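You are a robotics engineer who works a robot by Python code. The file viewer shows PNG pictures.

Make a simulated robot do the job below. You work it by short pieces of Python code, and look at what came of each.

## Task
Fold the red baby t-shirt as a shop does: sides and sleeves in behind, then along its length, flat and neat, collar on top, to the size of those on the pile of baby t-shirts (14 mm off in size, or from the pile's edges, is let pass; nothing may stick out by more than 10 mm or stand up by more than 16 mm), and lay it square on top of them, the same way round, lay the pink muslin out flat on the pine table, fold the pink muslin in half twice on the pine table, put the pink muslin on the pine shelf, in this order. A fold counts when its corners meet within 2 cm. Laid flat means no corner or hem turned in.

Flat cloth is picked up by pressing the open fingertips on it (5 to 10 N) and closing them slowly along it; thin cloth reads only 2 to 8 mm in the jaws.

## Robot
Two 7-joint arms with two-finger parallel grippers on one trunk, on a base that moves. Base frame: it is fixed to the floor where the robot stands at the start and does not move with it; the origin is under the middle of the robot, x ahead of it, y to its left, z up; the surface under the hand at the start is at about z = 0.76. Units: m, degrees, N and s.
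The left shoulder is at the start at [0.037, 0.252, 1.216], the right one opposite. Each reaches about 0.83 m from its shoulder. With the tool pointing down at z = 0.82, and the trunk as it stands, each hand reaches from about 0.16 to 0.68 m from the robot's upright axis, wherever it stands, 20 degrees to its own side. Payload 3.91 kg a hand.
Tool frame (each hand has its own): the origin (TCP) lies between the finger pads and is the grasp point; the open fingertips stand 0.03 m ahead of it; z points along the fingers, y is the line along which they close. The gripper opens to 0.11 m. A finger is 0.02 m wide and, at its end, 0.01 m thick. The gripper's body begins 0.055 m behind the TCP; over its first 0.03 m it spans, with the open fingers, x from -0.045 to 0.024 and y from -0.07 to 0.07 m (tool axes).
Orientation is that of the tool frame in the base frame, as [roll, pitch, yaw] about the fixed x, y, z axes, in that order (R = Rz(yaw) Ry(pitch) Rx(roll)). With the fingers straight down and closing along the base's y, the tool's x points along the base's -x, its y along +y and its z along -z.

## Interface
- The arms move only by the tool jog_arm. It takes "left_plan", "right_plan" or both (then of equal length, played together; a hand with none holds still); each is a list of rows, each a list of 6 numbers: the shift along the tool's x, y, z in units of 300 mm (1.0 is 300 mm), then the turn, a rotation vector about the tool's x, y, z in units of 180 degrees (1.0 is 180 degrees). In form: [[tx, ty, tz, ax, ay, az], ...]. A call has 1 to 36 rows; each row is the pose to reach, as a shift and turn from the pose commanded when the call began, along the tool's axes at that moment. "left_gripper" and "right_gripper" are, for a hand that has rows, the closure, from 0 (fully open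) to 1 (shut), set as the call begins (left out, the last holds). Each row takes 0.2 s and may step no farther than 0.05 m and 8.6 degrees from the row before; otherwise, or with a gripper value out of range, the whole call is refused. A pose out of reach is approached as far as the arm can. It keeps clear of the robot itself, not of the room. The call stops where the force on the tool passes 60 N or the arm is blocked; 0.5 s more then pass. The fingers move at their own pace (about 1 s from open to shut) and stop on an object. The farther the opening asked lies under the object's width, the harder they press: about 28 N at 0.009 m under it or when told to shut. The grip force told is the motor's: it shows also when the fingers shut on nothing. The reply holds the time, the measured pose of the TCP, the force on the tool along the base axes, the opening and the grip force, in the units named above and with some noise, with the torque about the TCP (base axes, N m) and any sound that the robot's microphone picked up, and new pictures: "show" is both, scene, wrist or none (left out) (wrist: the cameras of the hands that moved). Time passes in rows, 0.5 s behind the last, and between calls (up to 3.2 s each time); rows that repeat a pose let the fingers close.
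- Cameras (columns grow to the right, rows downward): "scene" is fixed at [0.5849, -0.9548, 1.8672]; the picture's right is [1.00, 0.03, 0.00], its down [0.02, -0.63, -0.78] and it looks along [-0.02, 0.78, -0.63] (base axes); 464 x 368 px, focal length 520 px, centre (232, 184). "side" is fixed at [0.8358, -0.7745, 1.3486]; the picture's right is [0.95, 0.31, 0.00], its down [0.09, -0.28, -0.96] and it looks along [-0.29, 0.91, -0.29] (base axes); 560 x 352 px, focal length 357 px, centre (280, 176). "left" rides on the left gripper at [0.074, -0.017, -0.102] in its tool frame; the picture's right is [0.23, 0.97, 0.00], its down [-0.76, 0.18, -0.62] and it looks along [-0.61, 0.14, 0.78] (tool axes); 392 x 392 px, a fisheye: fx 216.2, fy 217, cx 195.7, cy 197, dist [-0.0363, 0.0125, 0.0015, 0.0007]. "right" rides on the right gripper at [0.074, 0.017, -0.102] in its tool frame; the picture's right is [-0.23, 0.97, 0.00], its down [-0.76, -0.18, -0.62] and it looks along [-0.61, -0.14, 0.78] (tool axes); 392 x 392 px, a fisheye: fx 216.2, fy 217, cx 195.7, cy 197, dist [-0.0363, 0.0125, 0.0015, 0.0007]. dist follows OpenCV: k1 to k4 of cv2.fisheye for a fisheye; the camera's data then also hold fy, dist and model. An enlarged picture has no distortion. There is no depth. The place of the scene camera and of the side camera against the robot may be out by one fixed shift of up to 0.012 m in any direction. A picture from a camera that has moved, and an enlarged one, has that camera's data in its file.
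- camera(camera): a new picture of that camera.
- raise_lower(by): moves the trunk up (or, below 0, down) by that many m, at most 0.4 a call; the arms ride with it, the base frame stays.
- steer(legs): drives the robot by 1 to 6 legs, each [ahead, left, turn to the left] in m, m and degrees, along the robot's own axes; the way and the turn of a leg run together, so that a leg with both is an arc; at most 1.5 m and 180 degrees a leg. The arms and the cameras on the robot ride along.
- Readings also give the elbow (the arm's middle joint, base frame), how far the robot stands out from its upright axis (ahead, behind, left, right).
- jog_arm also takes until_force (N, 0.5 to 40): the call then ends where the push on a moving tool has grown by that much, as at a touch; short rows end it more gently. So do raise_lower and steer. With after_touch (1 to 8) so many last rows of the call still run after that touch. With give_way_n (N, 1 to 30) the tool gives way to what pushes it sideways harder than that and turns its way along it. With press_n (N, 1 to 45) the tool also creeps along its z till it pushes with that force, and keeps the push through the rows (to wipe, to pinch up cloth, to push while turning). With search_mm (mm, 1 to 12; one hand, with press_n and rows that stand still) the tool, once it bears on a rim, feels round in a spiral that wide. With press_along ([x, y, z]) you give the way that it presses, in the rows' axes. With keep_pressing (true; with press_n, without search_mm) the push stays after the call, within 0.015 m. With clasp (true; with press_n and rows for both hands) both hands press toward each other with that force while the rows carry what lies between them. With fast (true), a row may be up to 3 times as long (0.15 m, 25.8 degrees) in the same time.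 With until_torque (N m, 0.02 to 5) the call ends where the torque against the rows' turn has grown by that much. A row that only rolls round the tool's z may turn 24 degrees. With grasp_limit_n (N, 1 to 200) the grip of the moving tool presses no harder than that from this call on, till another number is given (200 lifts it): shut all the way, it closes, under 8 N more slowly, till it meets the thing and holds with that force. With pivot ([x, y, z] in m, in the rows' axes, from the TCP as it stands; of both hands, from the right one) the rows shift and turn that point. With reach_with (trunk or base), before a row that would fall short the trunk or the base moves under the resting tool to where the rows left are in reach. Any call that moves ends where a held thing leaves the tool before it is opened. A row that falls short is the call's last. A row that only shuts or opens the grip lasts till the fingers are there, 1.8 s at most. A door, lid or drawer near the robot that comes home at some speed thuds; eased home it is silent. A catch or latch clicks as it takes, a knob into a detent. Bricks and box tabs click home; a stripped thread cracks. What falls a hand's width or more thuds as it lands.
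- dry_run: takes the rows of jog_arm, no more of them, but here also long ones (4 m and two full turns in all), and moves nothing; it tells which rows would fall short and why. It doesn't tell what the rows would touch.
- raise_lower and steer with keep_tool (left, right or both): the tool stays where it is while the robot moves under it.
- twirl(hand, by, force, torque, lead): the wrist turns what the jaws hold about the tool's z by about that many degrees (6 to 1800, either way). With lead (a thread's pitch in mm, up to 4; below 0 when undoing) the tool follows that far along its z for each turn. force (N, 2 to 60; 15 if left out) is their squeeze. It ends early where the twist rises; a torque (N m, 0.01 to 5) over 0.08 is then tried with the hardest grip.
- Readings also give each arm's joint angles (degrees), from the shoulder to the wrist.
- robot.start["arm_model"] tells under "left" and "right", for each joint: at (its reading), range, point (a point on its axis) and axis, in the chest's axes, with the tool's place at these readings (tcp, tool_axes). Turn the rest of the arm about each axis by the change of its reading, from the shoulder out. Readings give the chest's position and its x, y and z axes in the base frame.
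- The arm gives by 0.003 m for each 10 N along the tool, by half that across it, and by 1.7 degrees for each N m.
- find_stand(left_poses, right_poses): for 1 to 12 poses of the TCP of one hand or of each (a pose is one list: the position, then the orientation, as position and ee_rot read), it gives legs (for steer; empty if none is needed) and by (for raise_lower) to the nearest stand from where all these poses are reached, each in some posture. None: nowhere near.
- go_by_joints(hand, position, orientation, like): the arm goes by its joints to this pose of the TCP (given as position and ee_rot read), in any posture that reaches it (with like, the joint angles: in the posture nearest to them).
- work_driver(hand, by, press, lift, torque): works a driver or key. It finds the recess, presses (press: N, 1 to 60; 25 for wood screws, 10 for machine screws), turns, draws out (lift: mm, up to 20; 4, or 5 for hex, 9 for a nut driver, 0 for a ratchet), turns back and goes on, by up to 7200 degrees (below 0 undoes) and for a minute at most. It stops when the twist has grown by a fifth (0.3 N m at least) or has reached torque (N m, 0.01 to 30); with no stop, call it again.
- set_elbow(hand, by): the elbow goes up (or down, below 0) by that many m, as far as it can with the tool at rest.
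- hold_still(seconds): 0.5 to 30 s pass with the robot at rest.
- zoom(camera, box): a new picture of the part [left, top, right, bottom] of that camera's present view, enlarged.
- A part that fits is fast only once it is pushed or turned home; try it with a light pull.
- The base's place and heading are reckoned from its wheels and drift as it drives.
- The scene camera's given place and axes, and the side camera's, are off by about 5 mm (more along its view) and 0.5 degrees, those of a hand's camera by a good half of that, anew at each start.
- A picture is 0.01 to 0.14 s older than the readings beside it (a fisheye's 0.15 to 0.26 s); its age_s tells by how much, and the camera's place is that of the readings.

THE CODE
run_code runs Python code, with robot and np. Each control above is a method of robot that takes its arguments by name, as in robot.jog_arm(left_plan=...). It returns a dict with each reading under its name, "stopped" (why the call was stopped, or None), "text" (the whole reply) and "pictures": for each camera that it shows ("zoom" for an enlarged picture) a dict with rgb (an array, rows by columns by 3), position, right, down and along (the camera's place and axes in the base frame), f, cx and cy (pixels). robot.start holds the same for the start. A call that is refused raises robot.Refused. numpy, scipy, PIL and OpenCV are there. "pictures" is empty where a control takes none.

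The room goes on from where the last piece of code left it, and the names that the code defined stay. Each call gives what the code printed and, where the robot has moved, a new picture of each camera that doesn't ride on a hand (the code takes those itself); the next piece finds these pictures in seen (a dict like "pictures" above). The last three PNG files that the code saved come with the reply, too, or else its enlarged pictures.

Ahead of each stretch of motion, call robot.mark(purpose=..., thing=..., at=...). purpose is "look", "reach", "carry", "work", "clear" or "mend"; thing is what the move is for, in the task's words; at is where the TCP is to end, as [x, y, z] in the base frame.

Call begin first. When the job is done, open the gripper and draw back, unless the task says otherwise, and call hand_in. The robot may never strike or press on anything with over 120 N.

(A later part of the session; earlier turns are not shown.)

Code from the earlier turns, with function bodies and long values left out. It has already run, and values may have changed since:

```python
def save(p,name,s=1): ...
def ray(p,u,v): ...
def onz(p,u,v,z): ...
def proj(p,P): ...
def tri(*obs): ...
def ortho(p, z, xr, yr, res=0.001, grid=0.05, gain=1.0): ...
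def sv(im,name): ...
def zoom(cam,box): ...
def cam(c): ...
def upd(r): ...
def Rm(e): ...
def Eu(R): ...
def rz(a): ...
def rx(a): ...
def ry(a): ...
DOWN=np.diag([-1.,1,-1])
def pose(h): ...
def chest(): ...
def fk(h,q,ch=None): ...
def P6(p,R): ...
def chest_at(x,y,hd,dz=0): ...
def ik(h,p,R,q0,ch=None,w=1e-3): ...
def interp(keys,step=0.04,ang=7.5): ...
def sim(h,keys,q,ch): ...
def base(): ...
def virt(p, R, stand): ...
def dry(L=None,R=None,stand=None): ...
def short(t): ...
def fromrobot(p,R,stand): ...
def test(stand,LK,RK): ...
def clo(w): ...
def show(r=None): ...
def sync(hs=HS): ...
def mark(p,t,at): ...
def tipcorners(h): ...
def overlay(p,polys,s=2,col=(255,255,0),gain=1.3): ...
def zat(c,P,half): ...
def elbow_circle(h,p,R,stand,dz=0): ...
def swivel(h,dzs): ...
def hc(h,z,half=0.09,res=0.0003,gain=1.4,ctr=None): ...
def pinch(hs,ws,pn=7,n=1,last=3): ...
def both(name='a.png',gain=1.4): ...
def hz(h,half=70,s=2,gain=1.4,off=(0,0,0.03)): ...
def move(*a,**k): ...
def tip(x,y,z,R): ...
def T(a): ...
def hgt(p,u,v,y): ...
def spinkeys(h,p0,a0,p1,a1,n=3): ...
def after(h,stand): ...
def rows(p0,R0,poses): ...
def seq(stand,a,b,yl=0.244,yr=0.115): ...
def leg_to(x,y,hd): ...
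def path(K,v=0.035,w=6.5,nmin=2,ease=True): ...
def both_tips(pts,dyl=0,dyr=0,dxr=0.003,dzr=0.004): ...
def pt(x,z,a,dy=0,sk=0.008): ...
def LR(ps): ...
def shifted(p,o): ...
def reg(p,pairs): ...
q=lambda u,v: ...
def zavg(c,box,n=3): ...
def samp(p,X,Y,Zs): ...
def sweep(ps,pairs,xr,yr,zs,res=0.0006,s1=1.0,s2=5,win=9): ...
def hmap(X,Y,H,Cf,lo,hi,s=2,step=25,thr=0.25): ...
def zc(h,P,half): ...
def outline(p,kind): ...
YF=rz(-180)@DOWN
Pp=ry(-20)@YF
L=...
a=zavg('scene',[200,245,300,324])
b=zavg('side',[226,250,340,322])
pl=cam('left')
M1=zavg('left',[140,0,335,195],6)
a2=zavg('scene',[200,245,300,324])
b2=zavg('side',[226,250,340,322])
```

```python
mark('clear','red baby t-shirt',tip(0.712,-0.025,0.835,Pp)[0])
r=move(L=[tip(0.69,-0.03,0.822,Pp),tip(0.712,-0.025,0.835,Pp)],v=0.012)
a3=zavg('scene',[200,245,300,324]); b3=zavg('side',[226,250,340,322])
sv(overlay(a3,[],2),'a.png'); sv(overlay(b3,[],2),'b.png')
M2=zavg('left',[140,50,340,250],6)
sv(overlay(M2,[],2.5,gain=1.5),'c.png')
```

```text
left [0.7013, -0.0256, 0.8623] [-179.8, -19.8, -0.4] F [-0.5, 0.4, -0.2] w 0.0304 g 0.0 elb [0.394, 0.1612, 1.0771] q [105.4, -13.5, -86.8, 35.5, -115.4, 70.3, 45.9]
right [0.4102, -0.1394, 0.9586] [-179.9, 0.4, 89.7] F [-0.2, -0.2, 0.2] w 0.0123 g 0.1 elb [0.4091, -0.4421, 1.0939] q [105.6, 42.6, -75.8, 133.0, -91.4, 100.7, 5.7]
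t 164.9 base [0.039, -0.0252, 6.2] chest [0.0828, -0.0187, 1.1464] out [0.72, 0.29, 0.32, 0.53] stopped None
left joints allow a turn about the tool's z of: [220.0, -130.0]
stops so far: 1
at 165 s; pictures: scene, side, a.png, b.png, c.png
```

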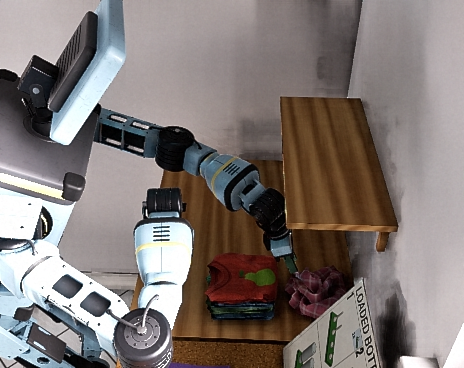

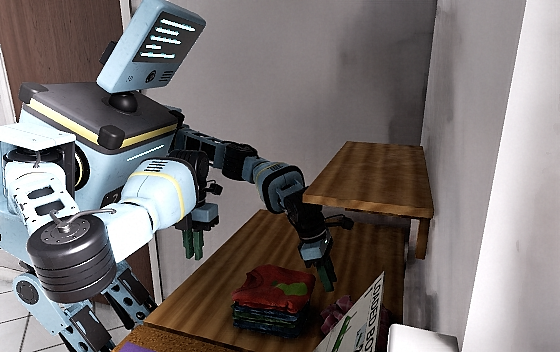

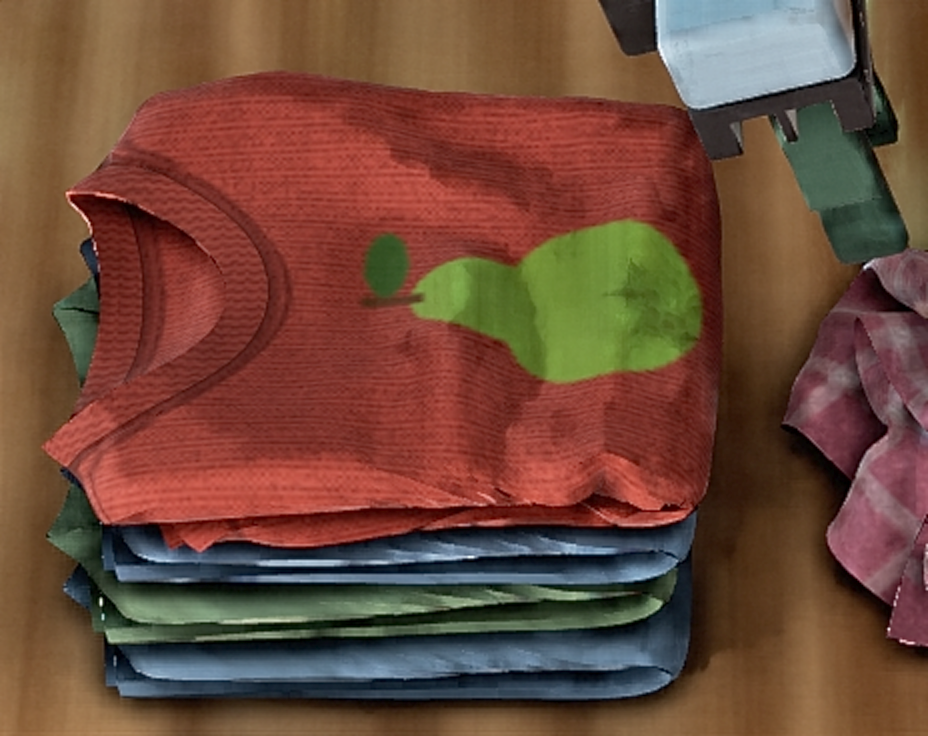

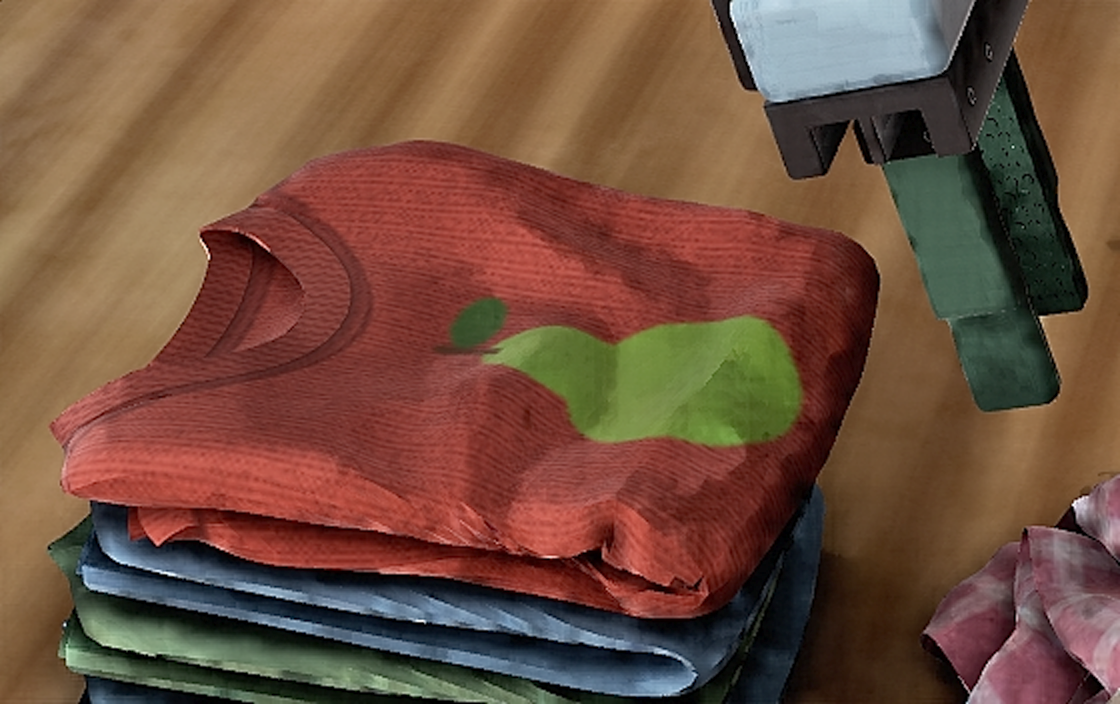

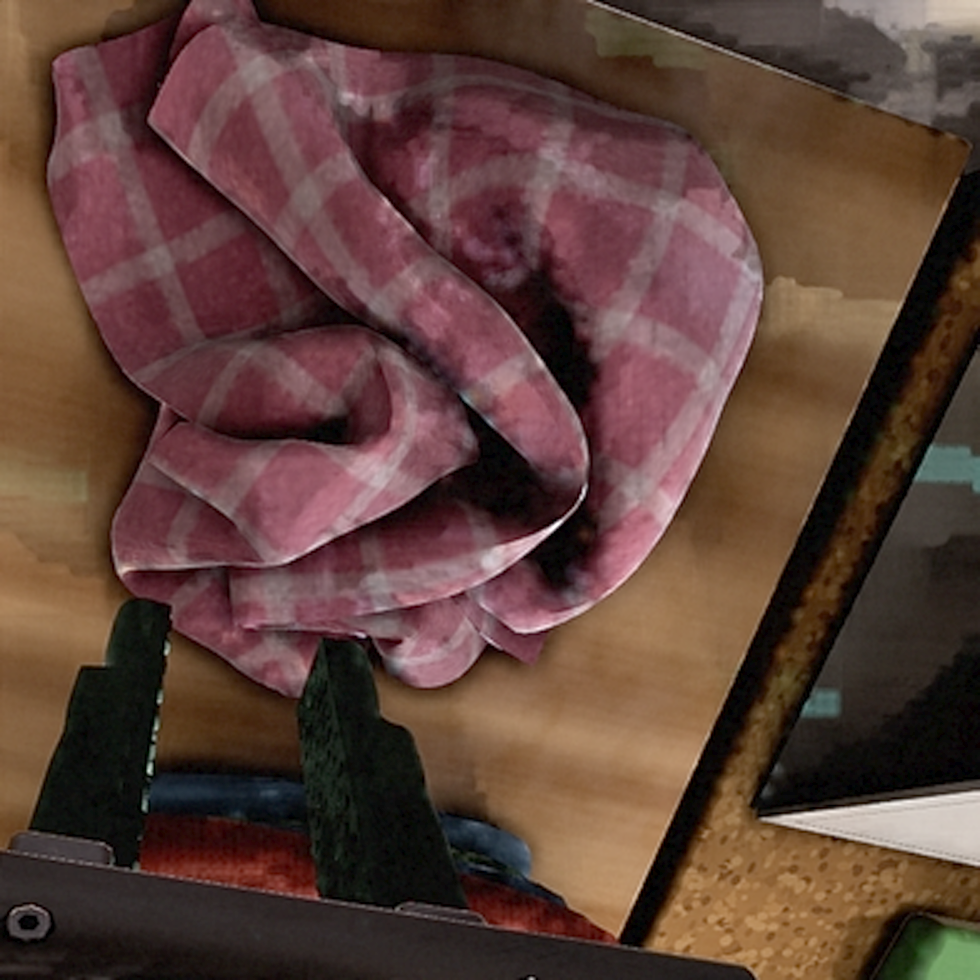

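```python
for nm,p,pts in (('before',a,[(47,446),(74,192),(737,215),(728,330),(715,450)]),('after',a3,[(42,449),(67,194),(719,215),(722,290),(715,450)])):
    print(nm,[onz(p,u/2,v/2,0.826)[:2].round(4) for u,v in pts])
M3=zavg('left',[145,30,305,190],8)
sv(overlay(M3,[],2.8,gain=1.5),'c.png')
S3=zavg('scene',[278,258,358,322],8); sv(overlay(S3,[],2.2,gain=1.5),'a.png')
sv(ortho(M3,0.785,(0.66,0.90),(-0.17,0.09),0.0003,0.02,1.5),'b.png')
```

```text
before [array([ 0.4909, -0.1077]), array([ 0.4921, -0.0153]), array([ 0.6823, -0.0183]), array([ 0.678, -0.061]), array([ 0.6728, -0.1035])]
after [array([ 0.4896, -0.1087]), array([ 0.4901, -0.0162]), array([ 0.6771, -0.0184]), array([ 0.6769, -0.0465]), array([ 0.6728, -0.1035])]
at 165 s; pictures: c.png, a.png, b.png
```

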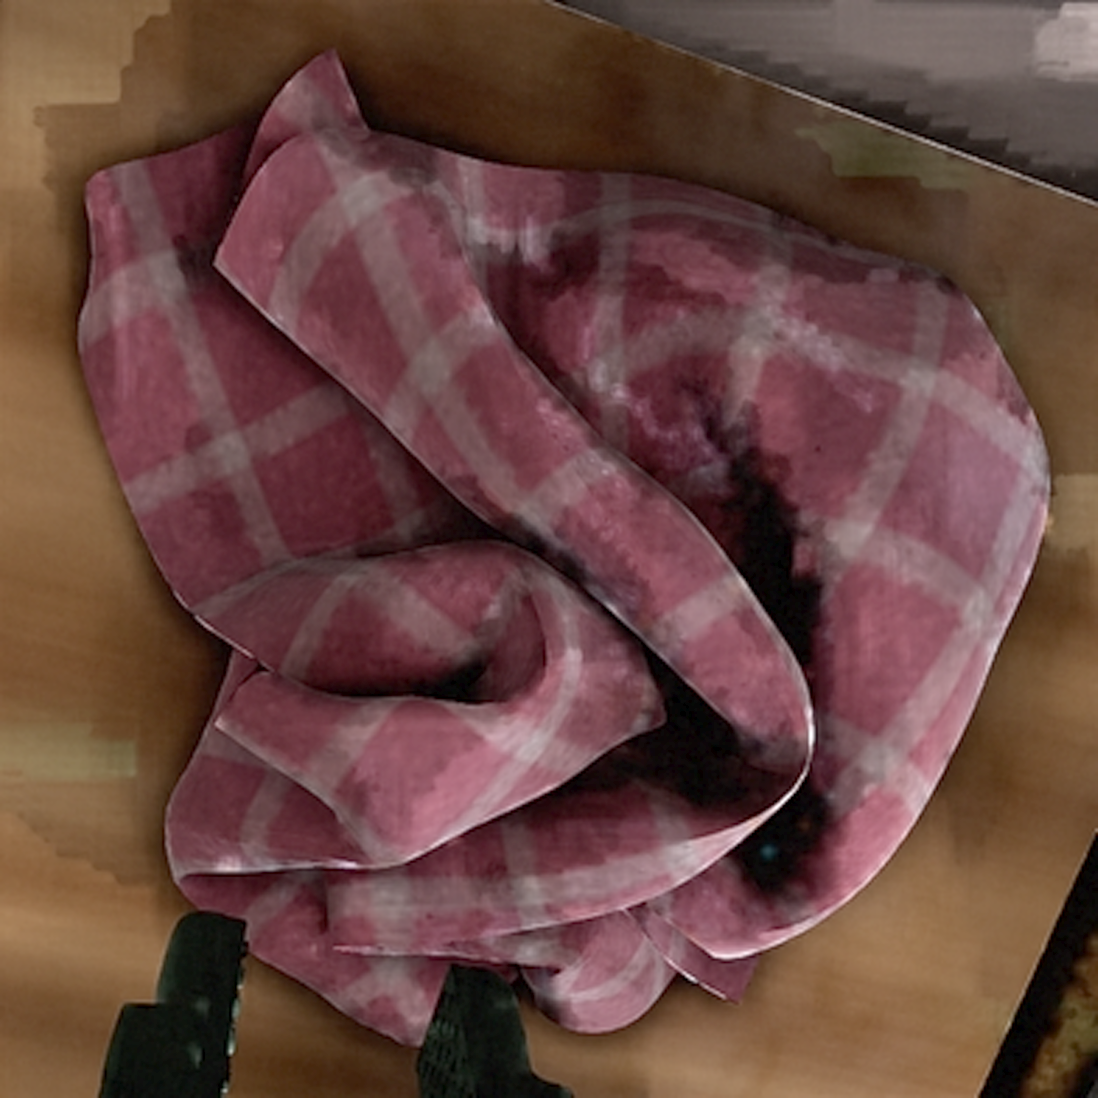

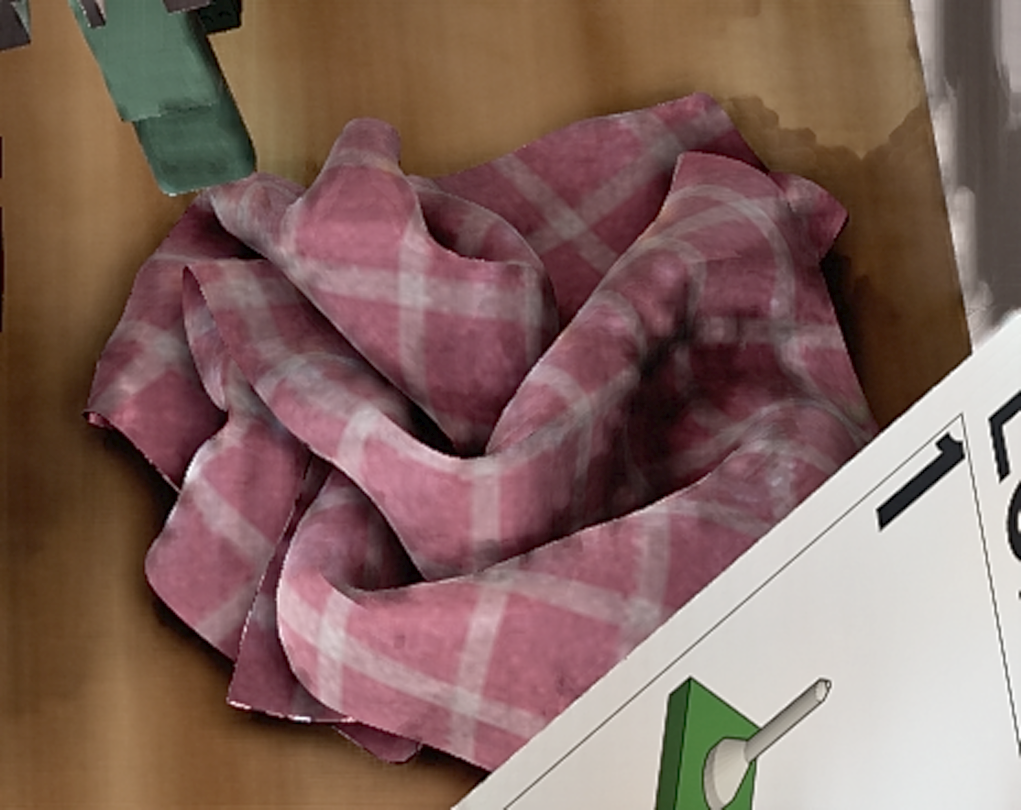

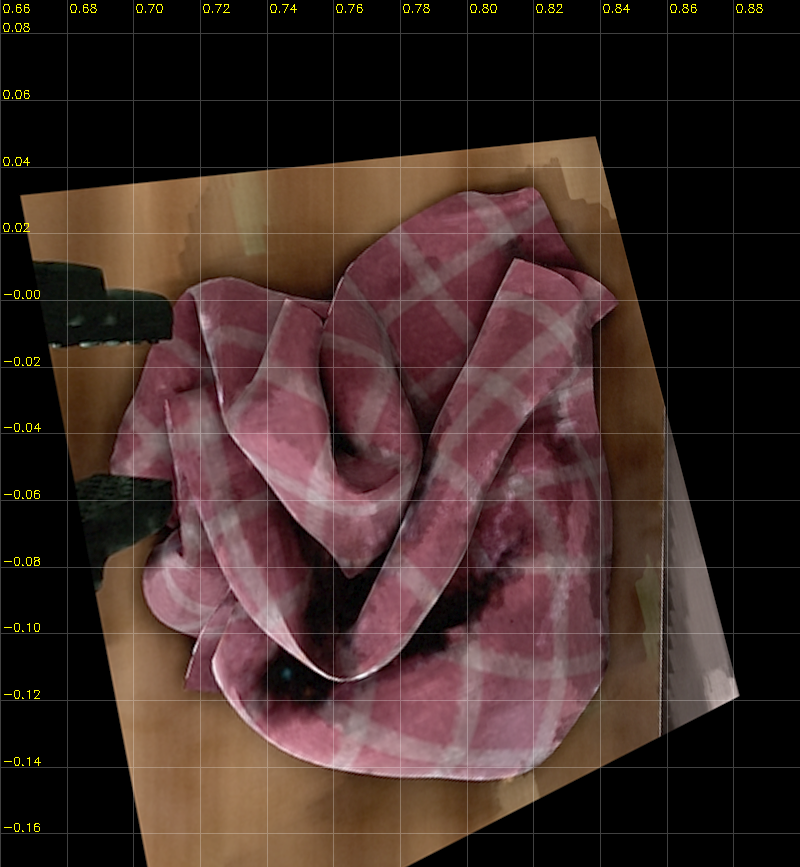

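```python
OL=np.array([0.006,0.015,-0.007]); OR=np.array([0.003,0.009,-0.010])
def sh(p,d):
    q=dict(p); q['position']=list(np.array(p['position'])+d); return q
S3t=sh(S3,-OL)
for nm,(m,s) in dict(tipR=((217,723),(350,122)),knee=((390,865),(288,225)),cornA=((738,1000),(230,703)),B=((333,50),(847,215)),E=((217,263),(682,153)),F=((335,947),(187,268)),G=((810,750),(480,458)),H=((510,700),(505,262)),D=((410,1045),(85,412))).items():
    X,e=tri((M3,m[0]/2.8,m[1]/2.8),(S3t,s[0]/2.2,s[1]/2.2)); print(nm,X.round(4),np.round(e,4))
D3=zavg('side',[296,280,366,324],6); sv(overlay(D3,[],2,gain=1.5),'a.png')
```

```text
tipR [ 0.7476 -0.0011  0.8014] [0.0025 0.0025]
knee [ 0.7312 -0.035   0.8066] [0.0027 0.0027]
cornA [ 0.7163 -0.1276  0.7654] [0.0026 0.0026]
B [0.8583 0.0009 0.7692] [0.0041 0.0041]
E [0.8229 0.0139 0.7745] [0.0041 0.0041]
F [ 0.7121 -0.0306  0.7874] [0.0022 0.0022]
G [ 0.7649 -0.1005  0.8108] [0.003 0.003]
H [ 0.7682 -0.0483  0.8104] [0.0098 0.0098]
D [ 0.6908 -0.0542  0.7676] [0.0018 0.0018]
at 165 s; pictures: a.png
```

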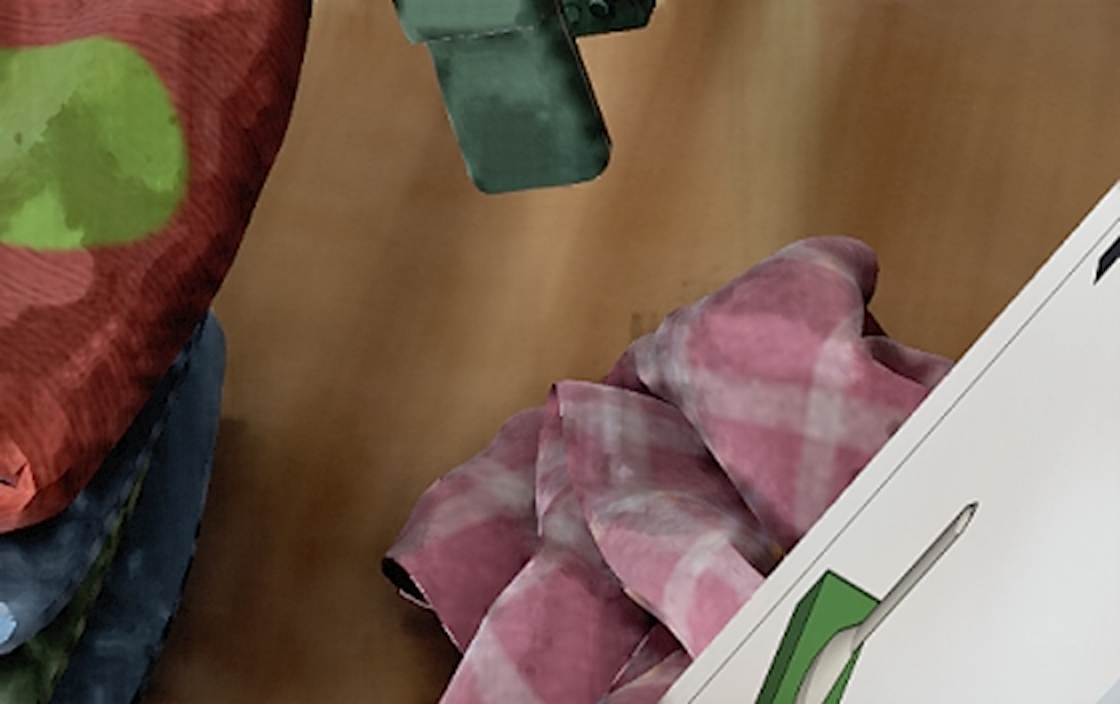

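```python
G0=tip(0.753,-0.012,0.778,Pp)
print(short(dry(L=[tip(0.74,-0.012,0.83,Pp),G0])))
P45=ry(-45)@YF
for dz in (0,-0.05,-0.08,-0.12):
    print(dz,chest_at(0.039,-0.0252,6.2,dz)[0].round(3),[np.round(elbow_circle('left',p,R,(0.039,-0.0252,6.2),dz),3) for p,R in (G0,((0.76,-0.01,0.89),P45),((0.76,0.33,0.89),P45),((0.58,0.25,1.1),P45))])
```

```text
left: row 1, 2 (row 1: the arm would meet the robot's body; short by 0.016 m and 0.0 degrees; the last pose is in reach with the trunk moved by -0.15 m)
0 [ 0.057 -0.023  1.222] [array([0.712, 0.105, 0.373]), array([0.654, 0.105, 0.348]), array([0.616, 0.372, 0.381]), array([0.398, 0.492, 0.285])]
-0.05 [ 0.057 -0.023  1.172] [array([0.698, 0.105, 0.373]), array([0.641, 0.13 , 0.36 ]), array([0.603, 0.392, 0.382]), array([0.404, 0.49 , 0.311])]
-0.08 [ 0.057 -0.023  1.142] [array([0.691, 0.105, 0.374]), array([0.635, 0.152, 0.37 ]), array([0.596, 0.4  , 0.38 ]), array([0.41 , 0.488, 0.327])]
-0.12 [ 0.057 -0.023  1.102] [array([0.683, 0.104, 0.374]), array([0.629, 0.167, 0.375]), array([0.59 , 0.407, 0.377]), array([0.421, 0.483, 0.346])]
at 165 s; pictures: scene, side
```

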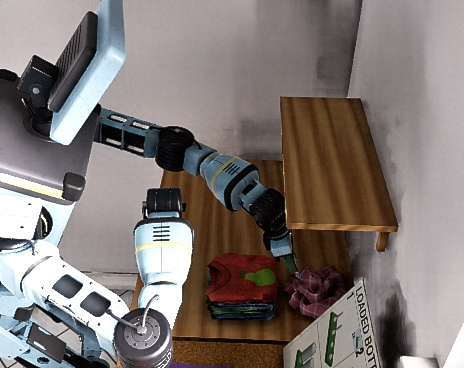

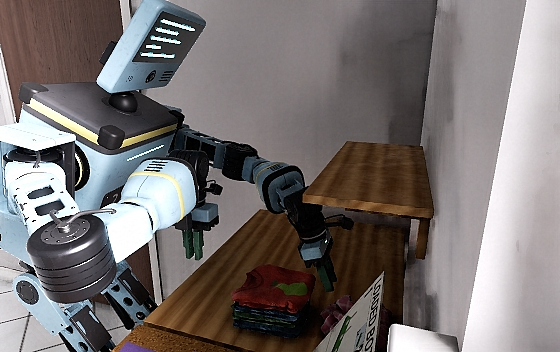

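```python
P35=ry(-35)@YF
seq=[tip(0.74,-0.012,0.83,Pp),G0,((0.755,0.0,0.88),ry(-40)@YF),((0.77,0.15,0.89),P45),((0.76,0.33,0.89),P45)]
for stand in ((0.055,-0.005,0),(0.06,0.0,-3),(0.06,0.0,-6),(0.05,-0.01,-6),(0.075,0.02,-3),(0.039,-0.025,-8)):
    print(stand,np.hypot(0.32-stand[0],-0.16-stand[1]).round(3),short(dry(L=seq,stand=stand)))
```

```text
(0.055, -0.005, 0) 0.307 every row is in reach
(0.06, 0.0, -3) 0.305 every row is in reach
(0.06, 0.0, -6) 0.305 every row is in reach
(0.05, -0.01, -6) 0.309 every row is in reach
(0.075, 0.02, -3) 0.304 every row is in reach
(0.039, -0.025, -8) 0.312 every row is in reach
at 165 s; pictures: scene, side
```

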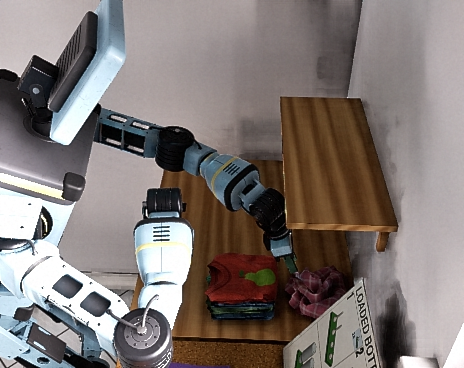

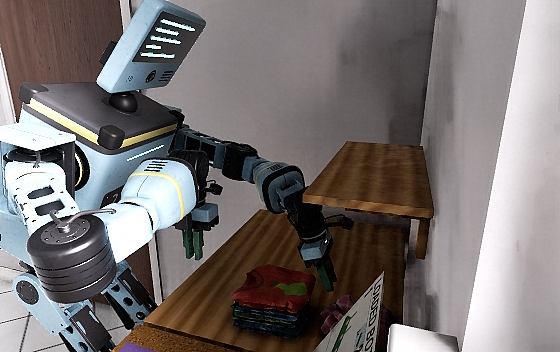

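```python
mark('reach','pink muslin',G0[0])
r=upd(robot.steer(legs=[leg_to(0.055,-0.007,-1)],keep_tool='left')); show(r)
r=move(L=[tip(0.738,-0.014,0.828,Pp)],gl=0.07,v=0.015)
pl=cam('left'); sv(hc('left',0.80,0.1),'a.png'); sv(overlay(zavg('scene',[250,245,350,324]),[],2),'b.png')
```

```text
left [0.7018, -0.0277, 0.8622] [-179.8, -20.0, -0.5] F [-0.4, 0.2, -0.1] w 0.0304 g 0.0 elb [0.4479, 0.214, 1.072] q [105.2, 1.1, -88.1, 57.3, -118.0, 74.9, 60.1]
right [0.4079, -0.1686, 0.9585] [-179.9, 0.3, 82.4] F [-0.3, 0.1, 0.1] w 0.0123 g 0.0 elb [0.3681, -0.469, 1.094] q [105.6, 42.6, -75.8, 133.0, -91.4, 100.7, 5.7]
t 166.6 base [0.0511, -0.004, -1.2] chest [0.0989, -0.0071, 1.1467] out [0.7, 0.29, 0.31, 0.53] stopped None
stops so far: 1
left [0.7271, -0.014, 0.8561] [-179.8, -19.8, -0.1] F [-0.2, 0.4, -0.1] w 0.0703 g 0.1 elb [0.4468, 0.203, 1.0709] q [104.9, -0.9, -87.4, 48.4, -116.8, 72.2, 54.0]
right [0.4079, -0.1687, 0.9585] [-179.9, 0.4, 82.4] F [-0.4, -0.3, 0.2] w 0.0123 g 0.1 elb [0.3681, -0.469, 1.094] q [105.6, 42.6, -75.8, 133.0, -91.4, 100.7, 5.7]
t 167.7 base [0.0511, -0.004, -1.2] chest [0.0989, -0.0072, 1.1467] out [0.73, 0.29, 0.31, 0.53] stopped None
left joints allow a turn about the tool's z of: [230.0, -120.0]
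stops so far: 1
at 168 s; pictures: scene, side, a.png, b.png
```

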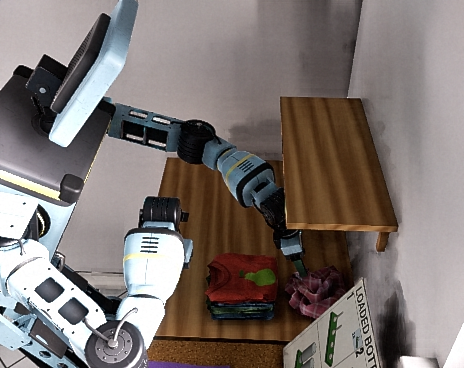

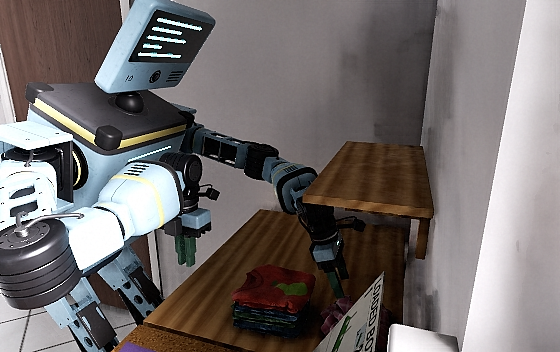

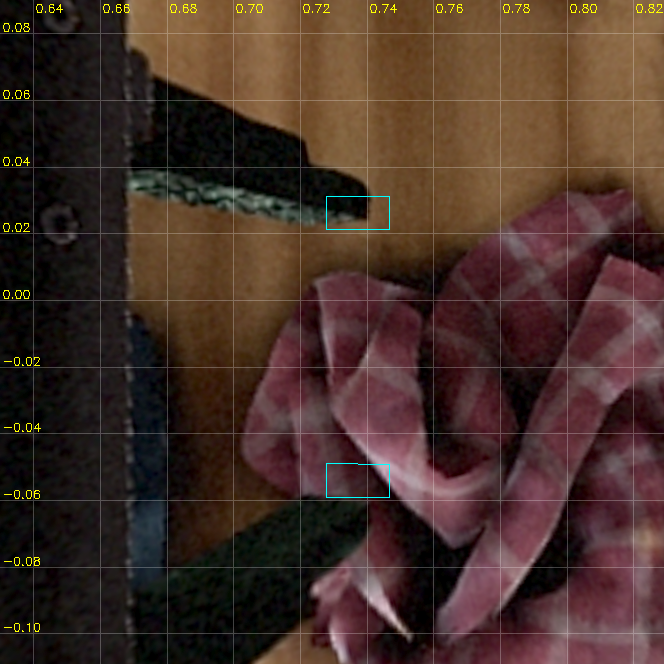

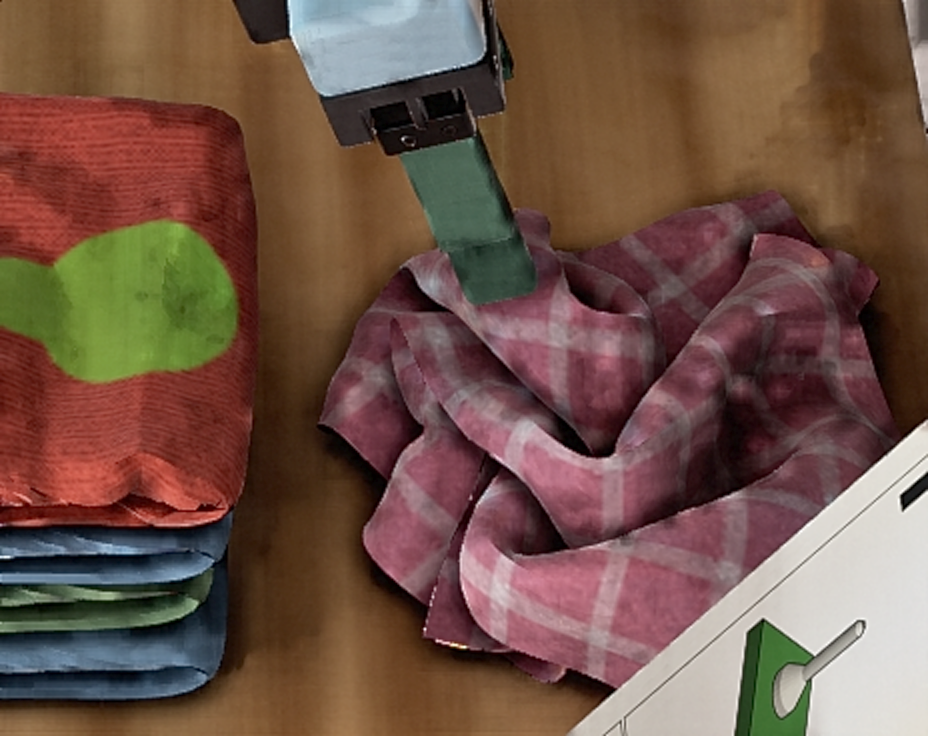

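```python
G0=tip(0.751,-0.012,0.781,Pp)
r=move(L=[G0],v=0.012)
r=move(L=[G0],gl=0.0,nmin=4,ease=False,check=False)
sv(hz('left',80),'a.png'); sv(overlay(zavg('scene',[250,245,350,324]),[],2),'b.png')
```

```text
left [0.7413, -0.0123, 0.8093] [179.7, -20.2, 0.1] F [-0.5, 0.3, 0.1] w 0.0703 g 0.0 elb [0.4358, 0.1731, 1.0501] q [101.0, -6.1, -87.8, 35.1, -117.1, 65.1, 47.8]
right [0.4079, -0.1687, 0.9585] [-179.9, 0.4, 82.4] F [-0.4, -0.2, 0.0] w 0.0123 g 0.0 elb [0.3681, -0.469, 1.094] q [105.6, 42.6, -75.8, 133.0, -91.4, 100.7, 5.7]
t 169.5 base [0.0511, -0.0039, -1.2] chest [0.0989, -0.0071, 1.1467] out [0.74, 0.29, 0.31, 0.53] stopped None
left joints allow a turn about the tool's z of: [220.0, -130.0]
stops so far: 1
left [0.7411, -0.011, 0.8095] [-179.8, -20.2, -0.1] F [-0.2, 0.6, -0.2] w 0.0028 g 28.0 elb [0.4358, 0.1731, 1.0501] q [101.1, -6.1, -88.0, 35.1, -117.3, 65.4, 47.8]
right [0.4079, -0.1686, 0.9585] [-179.9, 0.4, 82.4] F [-0.4, -0.1, 0.0] w 0.0123 g 0.1 elb [0.3681, -0.469, 1.094] q [105.6, 42.6, -75.8, 133.0, -91.4, 100.7, 5.7]
t 170.7 base [0.0511, -0.0039, -1.2] chest [0.0989, -0.0071, 1.1467] out [0.74, 0.29, 0.31, 0.53] stopped None
left joints allow a turn about the tool's z of: [220.0, -130.0]
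stops so far: 1
at 171 s; pictures: scene, side, a.png, b.png
```

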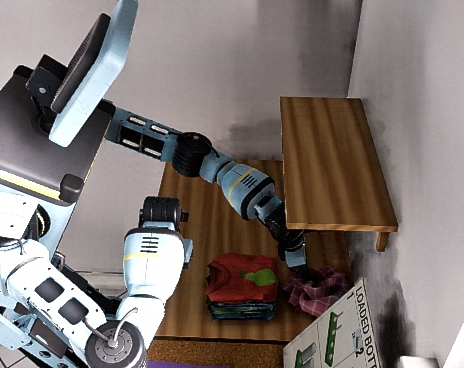

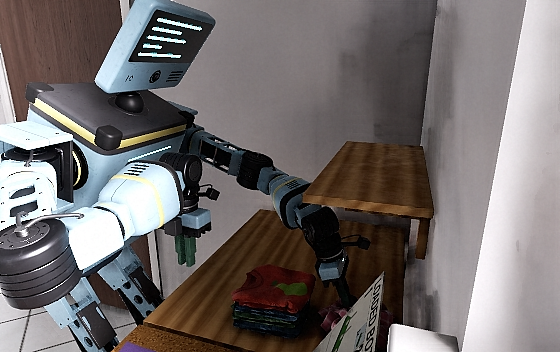

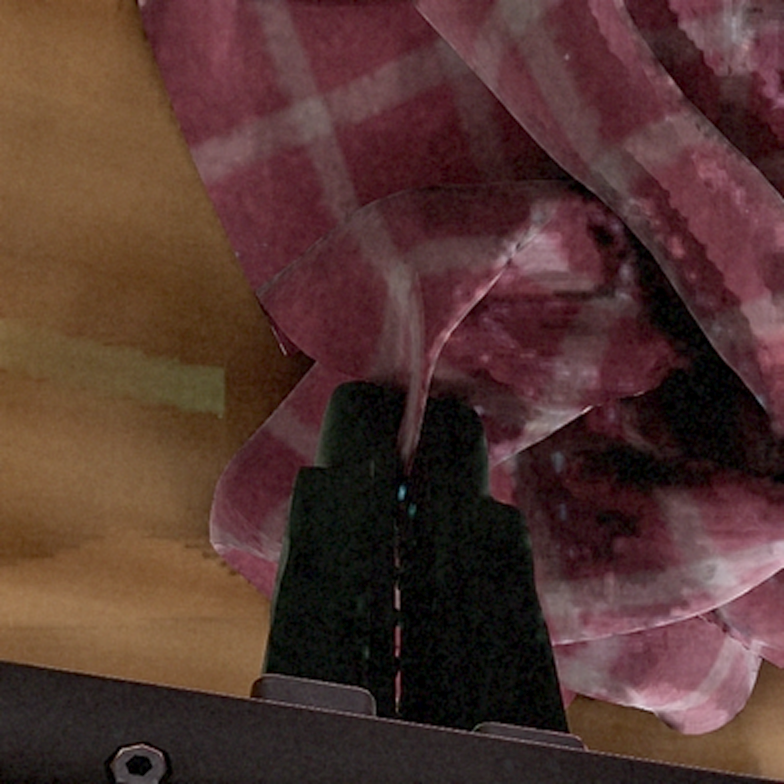

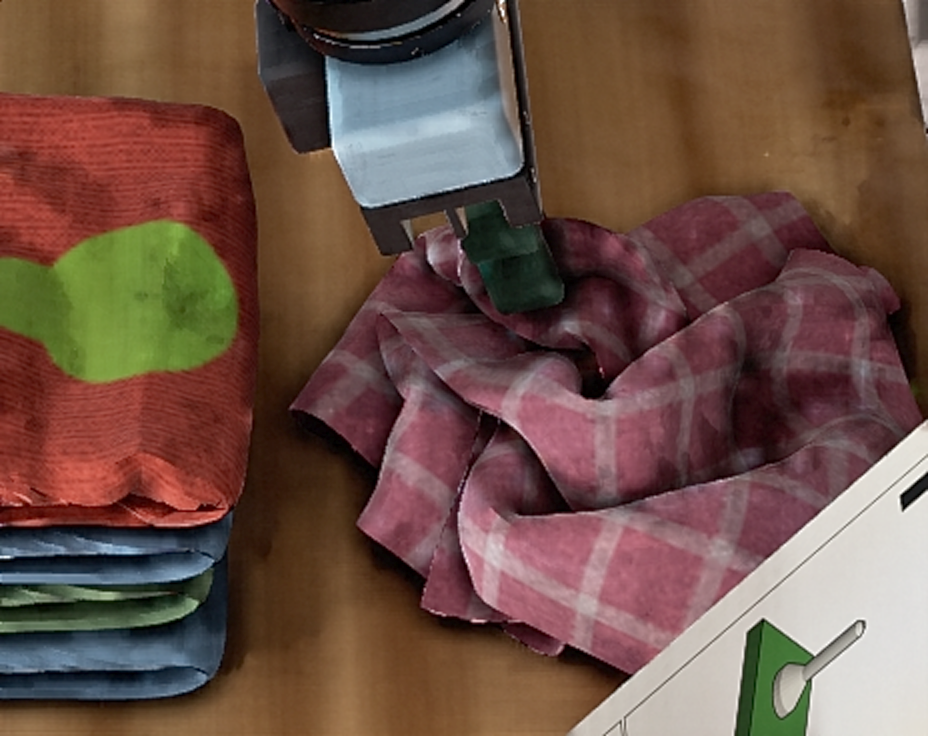

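```python
L=[((0.758,0.005,0.865),ry(-35)@YF),((0.775,0.12,0.89),P45),((0.76,0.28,0.895),P45)]
mark('carry','pink muslin',L[-1][0])
r=move(L=L,v=0.03)
sv(overlay(zavg('scene',[180,150,400,325]),[],2),'a.png'); sv(overlay(zavg('side',[200,190,430,335]),[],2),'b.png')
```

```text
left [0.7598, 0.2794, 0.8939] [-179.8, -44.8, 0.0] F [-0.9, 0.5, -0.7] w 0.0028 g 27.8 elb [0.379, 0.453, 1.0921] q [106.7, 44.9, -93.5, 83.7, -133.9, 48.7, 58.8]
right [0.4079, -0.1687, 0.9584] [-179.9, 0.3, 82.4] F [-0.6, 0.1, 0.0] w 0.0123 g 0.0 elb [0.3681, -0.469, 1.094] q [105.5, 42.6, -75.9, 133.0, -91.5, 100.7, 5.7]
t 174.0 base [0.0511, -0.0039, -1.2] chest [0.0988, -0.0071, 1.1472] out [0.73, 0.29, 0.54, 0.53] stopped None
left joints allow a turn about the tool's z of: [260.0, -160.0]
stops so far: 1
at 174 s; pictures: scene, side, a.png, b.png
```

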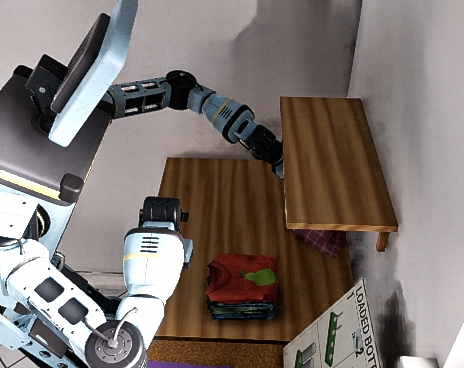

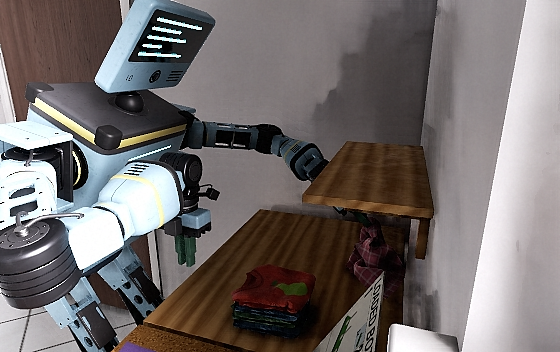

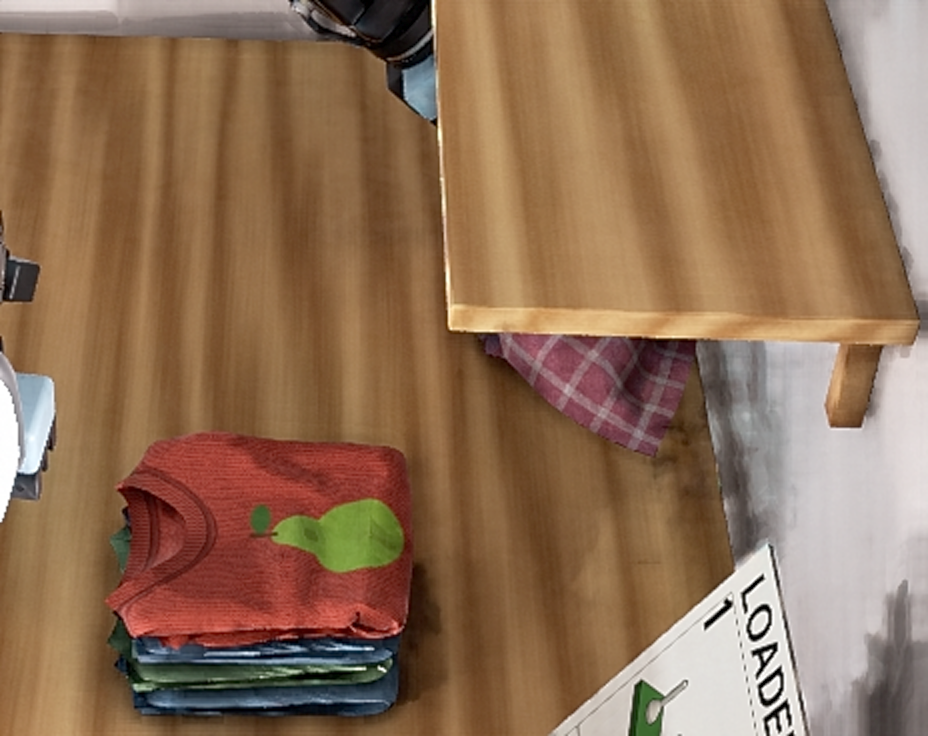

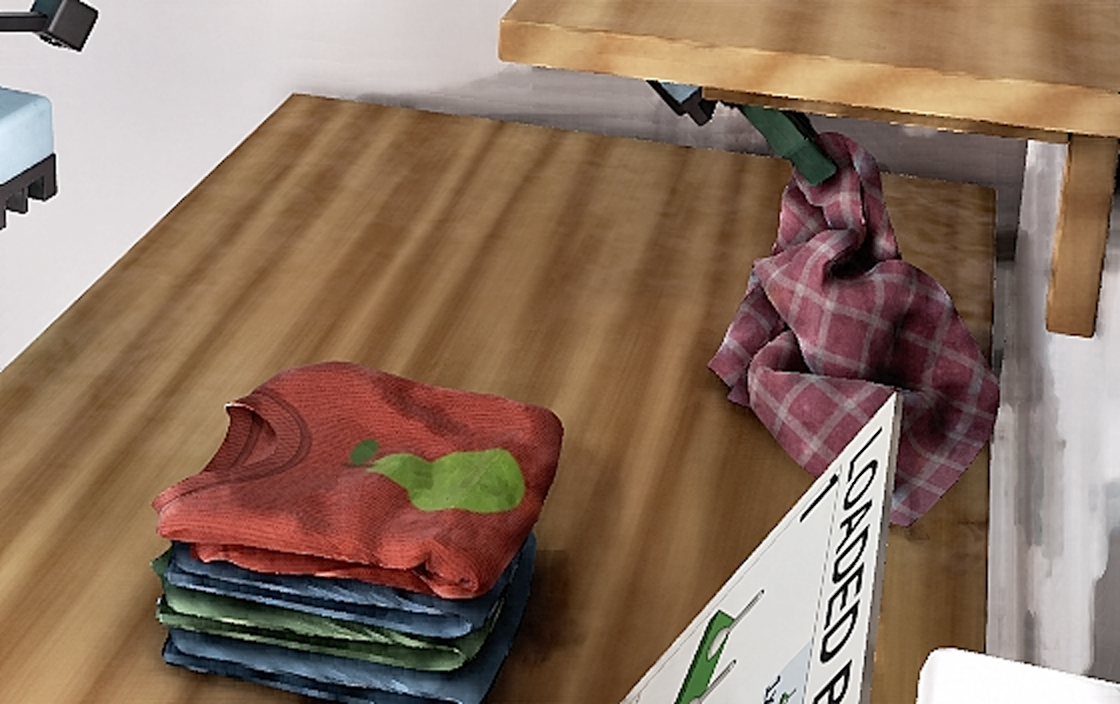

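```python
P40=ry(-40)@YF
L=[((0.68,0.265,0.90),P45),((0.605,0.235,0.93),P45),((0.56,0.205,1.03),P45),((0.545,0.19,1.16),P45)]
print([np.round(elbow_circle('left',p,R,(0.051+0.03,-0.004,-1.2),-0.08),3) for p,R in L])
mark('carry','pink muslin',L[-1][0])
r=move(L=L,v=0.035)
sv(overlay(zavg('scene',[170,120,370,280]),[],2),'a.png'); sv(overlay(zavg('side',[170,120,450,296]),[],2),'b.png')
```

```text
[array([0.435, 0.493, 0.408]), array([0.355, 0.508, 0.373]), array([0.307, 0.501, 0.347]), array([0.333, 0.485, 0.426])]
left [0.5446, 0.1904, 1.1618] [-180.0, -44.9, 0.0] F [-0.7, 0.5, -0.8] w 0.0028 g 28.3 elb [0.3481, 0.4801, 1.208] q [132.5, 51.0, -75.3, 128.3, -109.4, 95.2, 75.0]
right [0.4079, -0.1687, 0.9585] [-179.9, 0.4, 82.4] F [-0.6, 0.0, 0.0] w 0.0123 g 0.2 elb [0.3679, -0.4689, 1.095] q [105.8, 42.6, -76.0, 133.0, -91.3, 100.6, 5.7]
t 177.2 base [0.0511, -0.0039, -1.2] chest [0.0989, -0.0072, 1.1467] out [0.51, 0.29, 0.56, 0.53] stopped None
left joints allow a turn about the tool's z of: [250.0, -100.0]
stops so far: 1
at 179 s; pictures: scene, side, a.png, b.png
```

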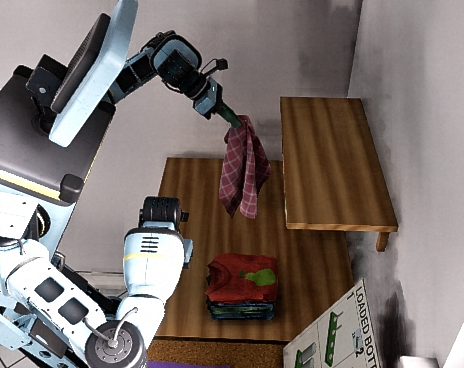

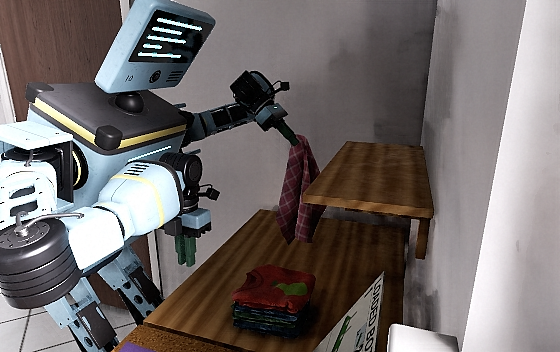

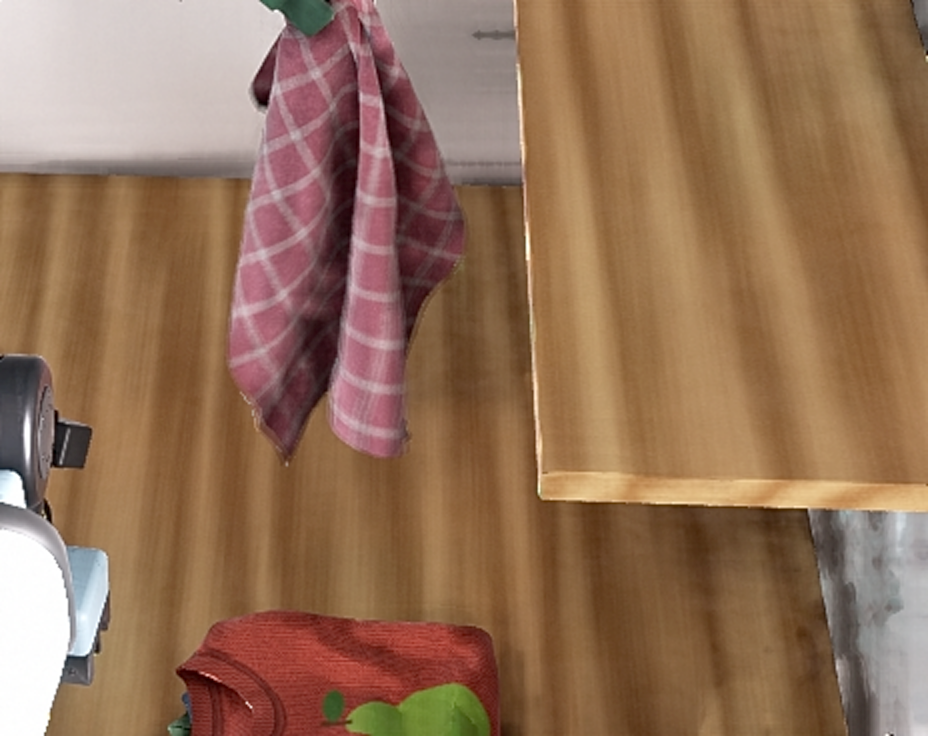

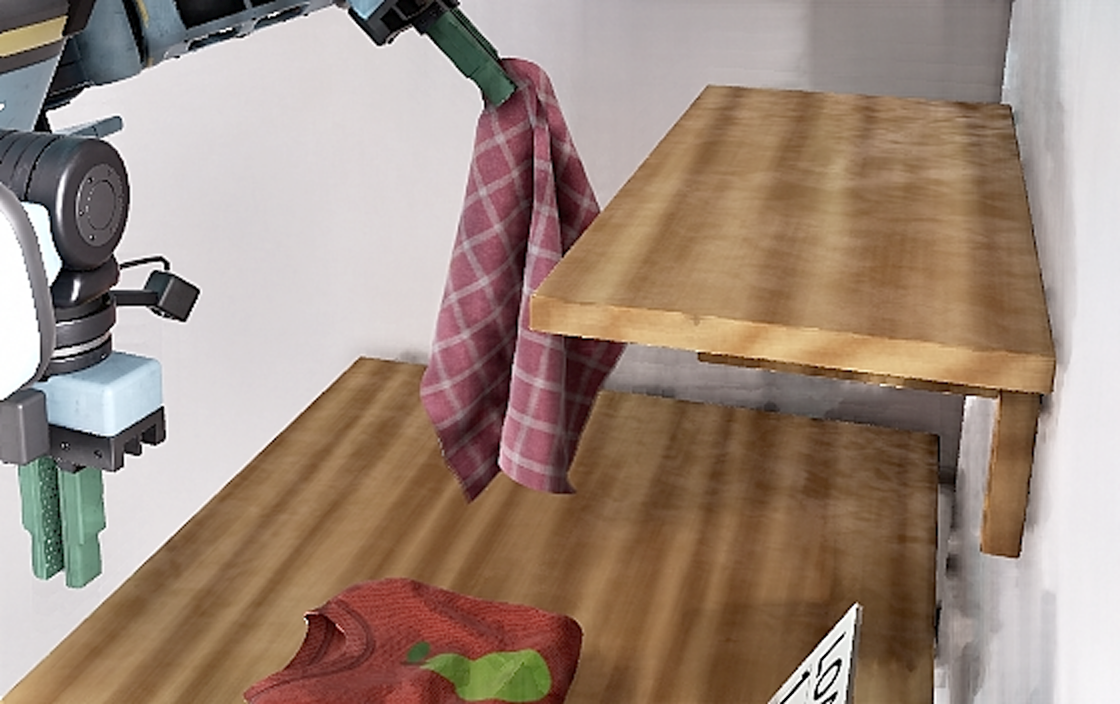

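```python
A=zavg('scene',[180,105,330,224],5); B=zavg('side',[205,125,405,251],5)
sv(overlay(A,[],2.4),'a.png'); sv(overlay(B,[],2.2),'b.png')
pl=cam('left'); sv(overlay(pl,[],2.5,gain=1.5),'c.png')
```

```text
at 180 s; pictures: a.png, b.png, c.png
```

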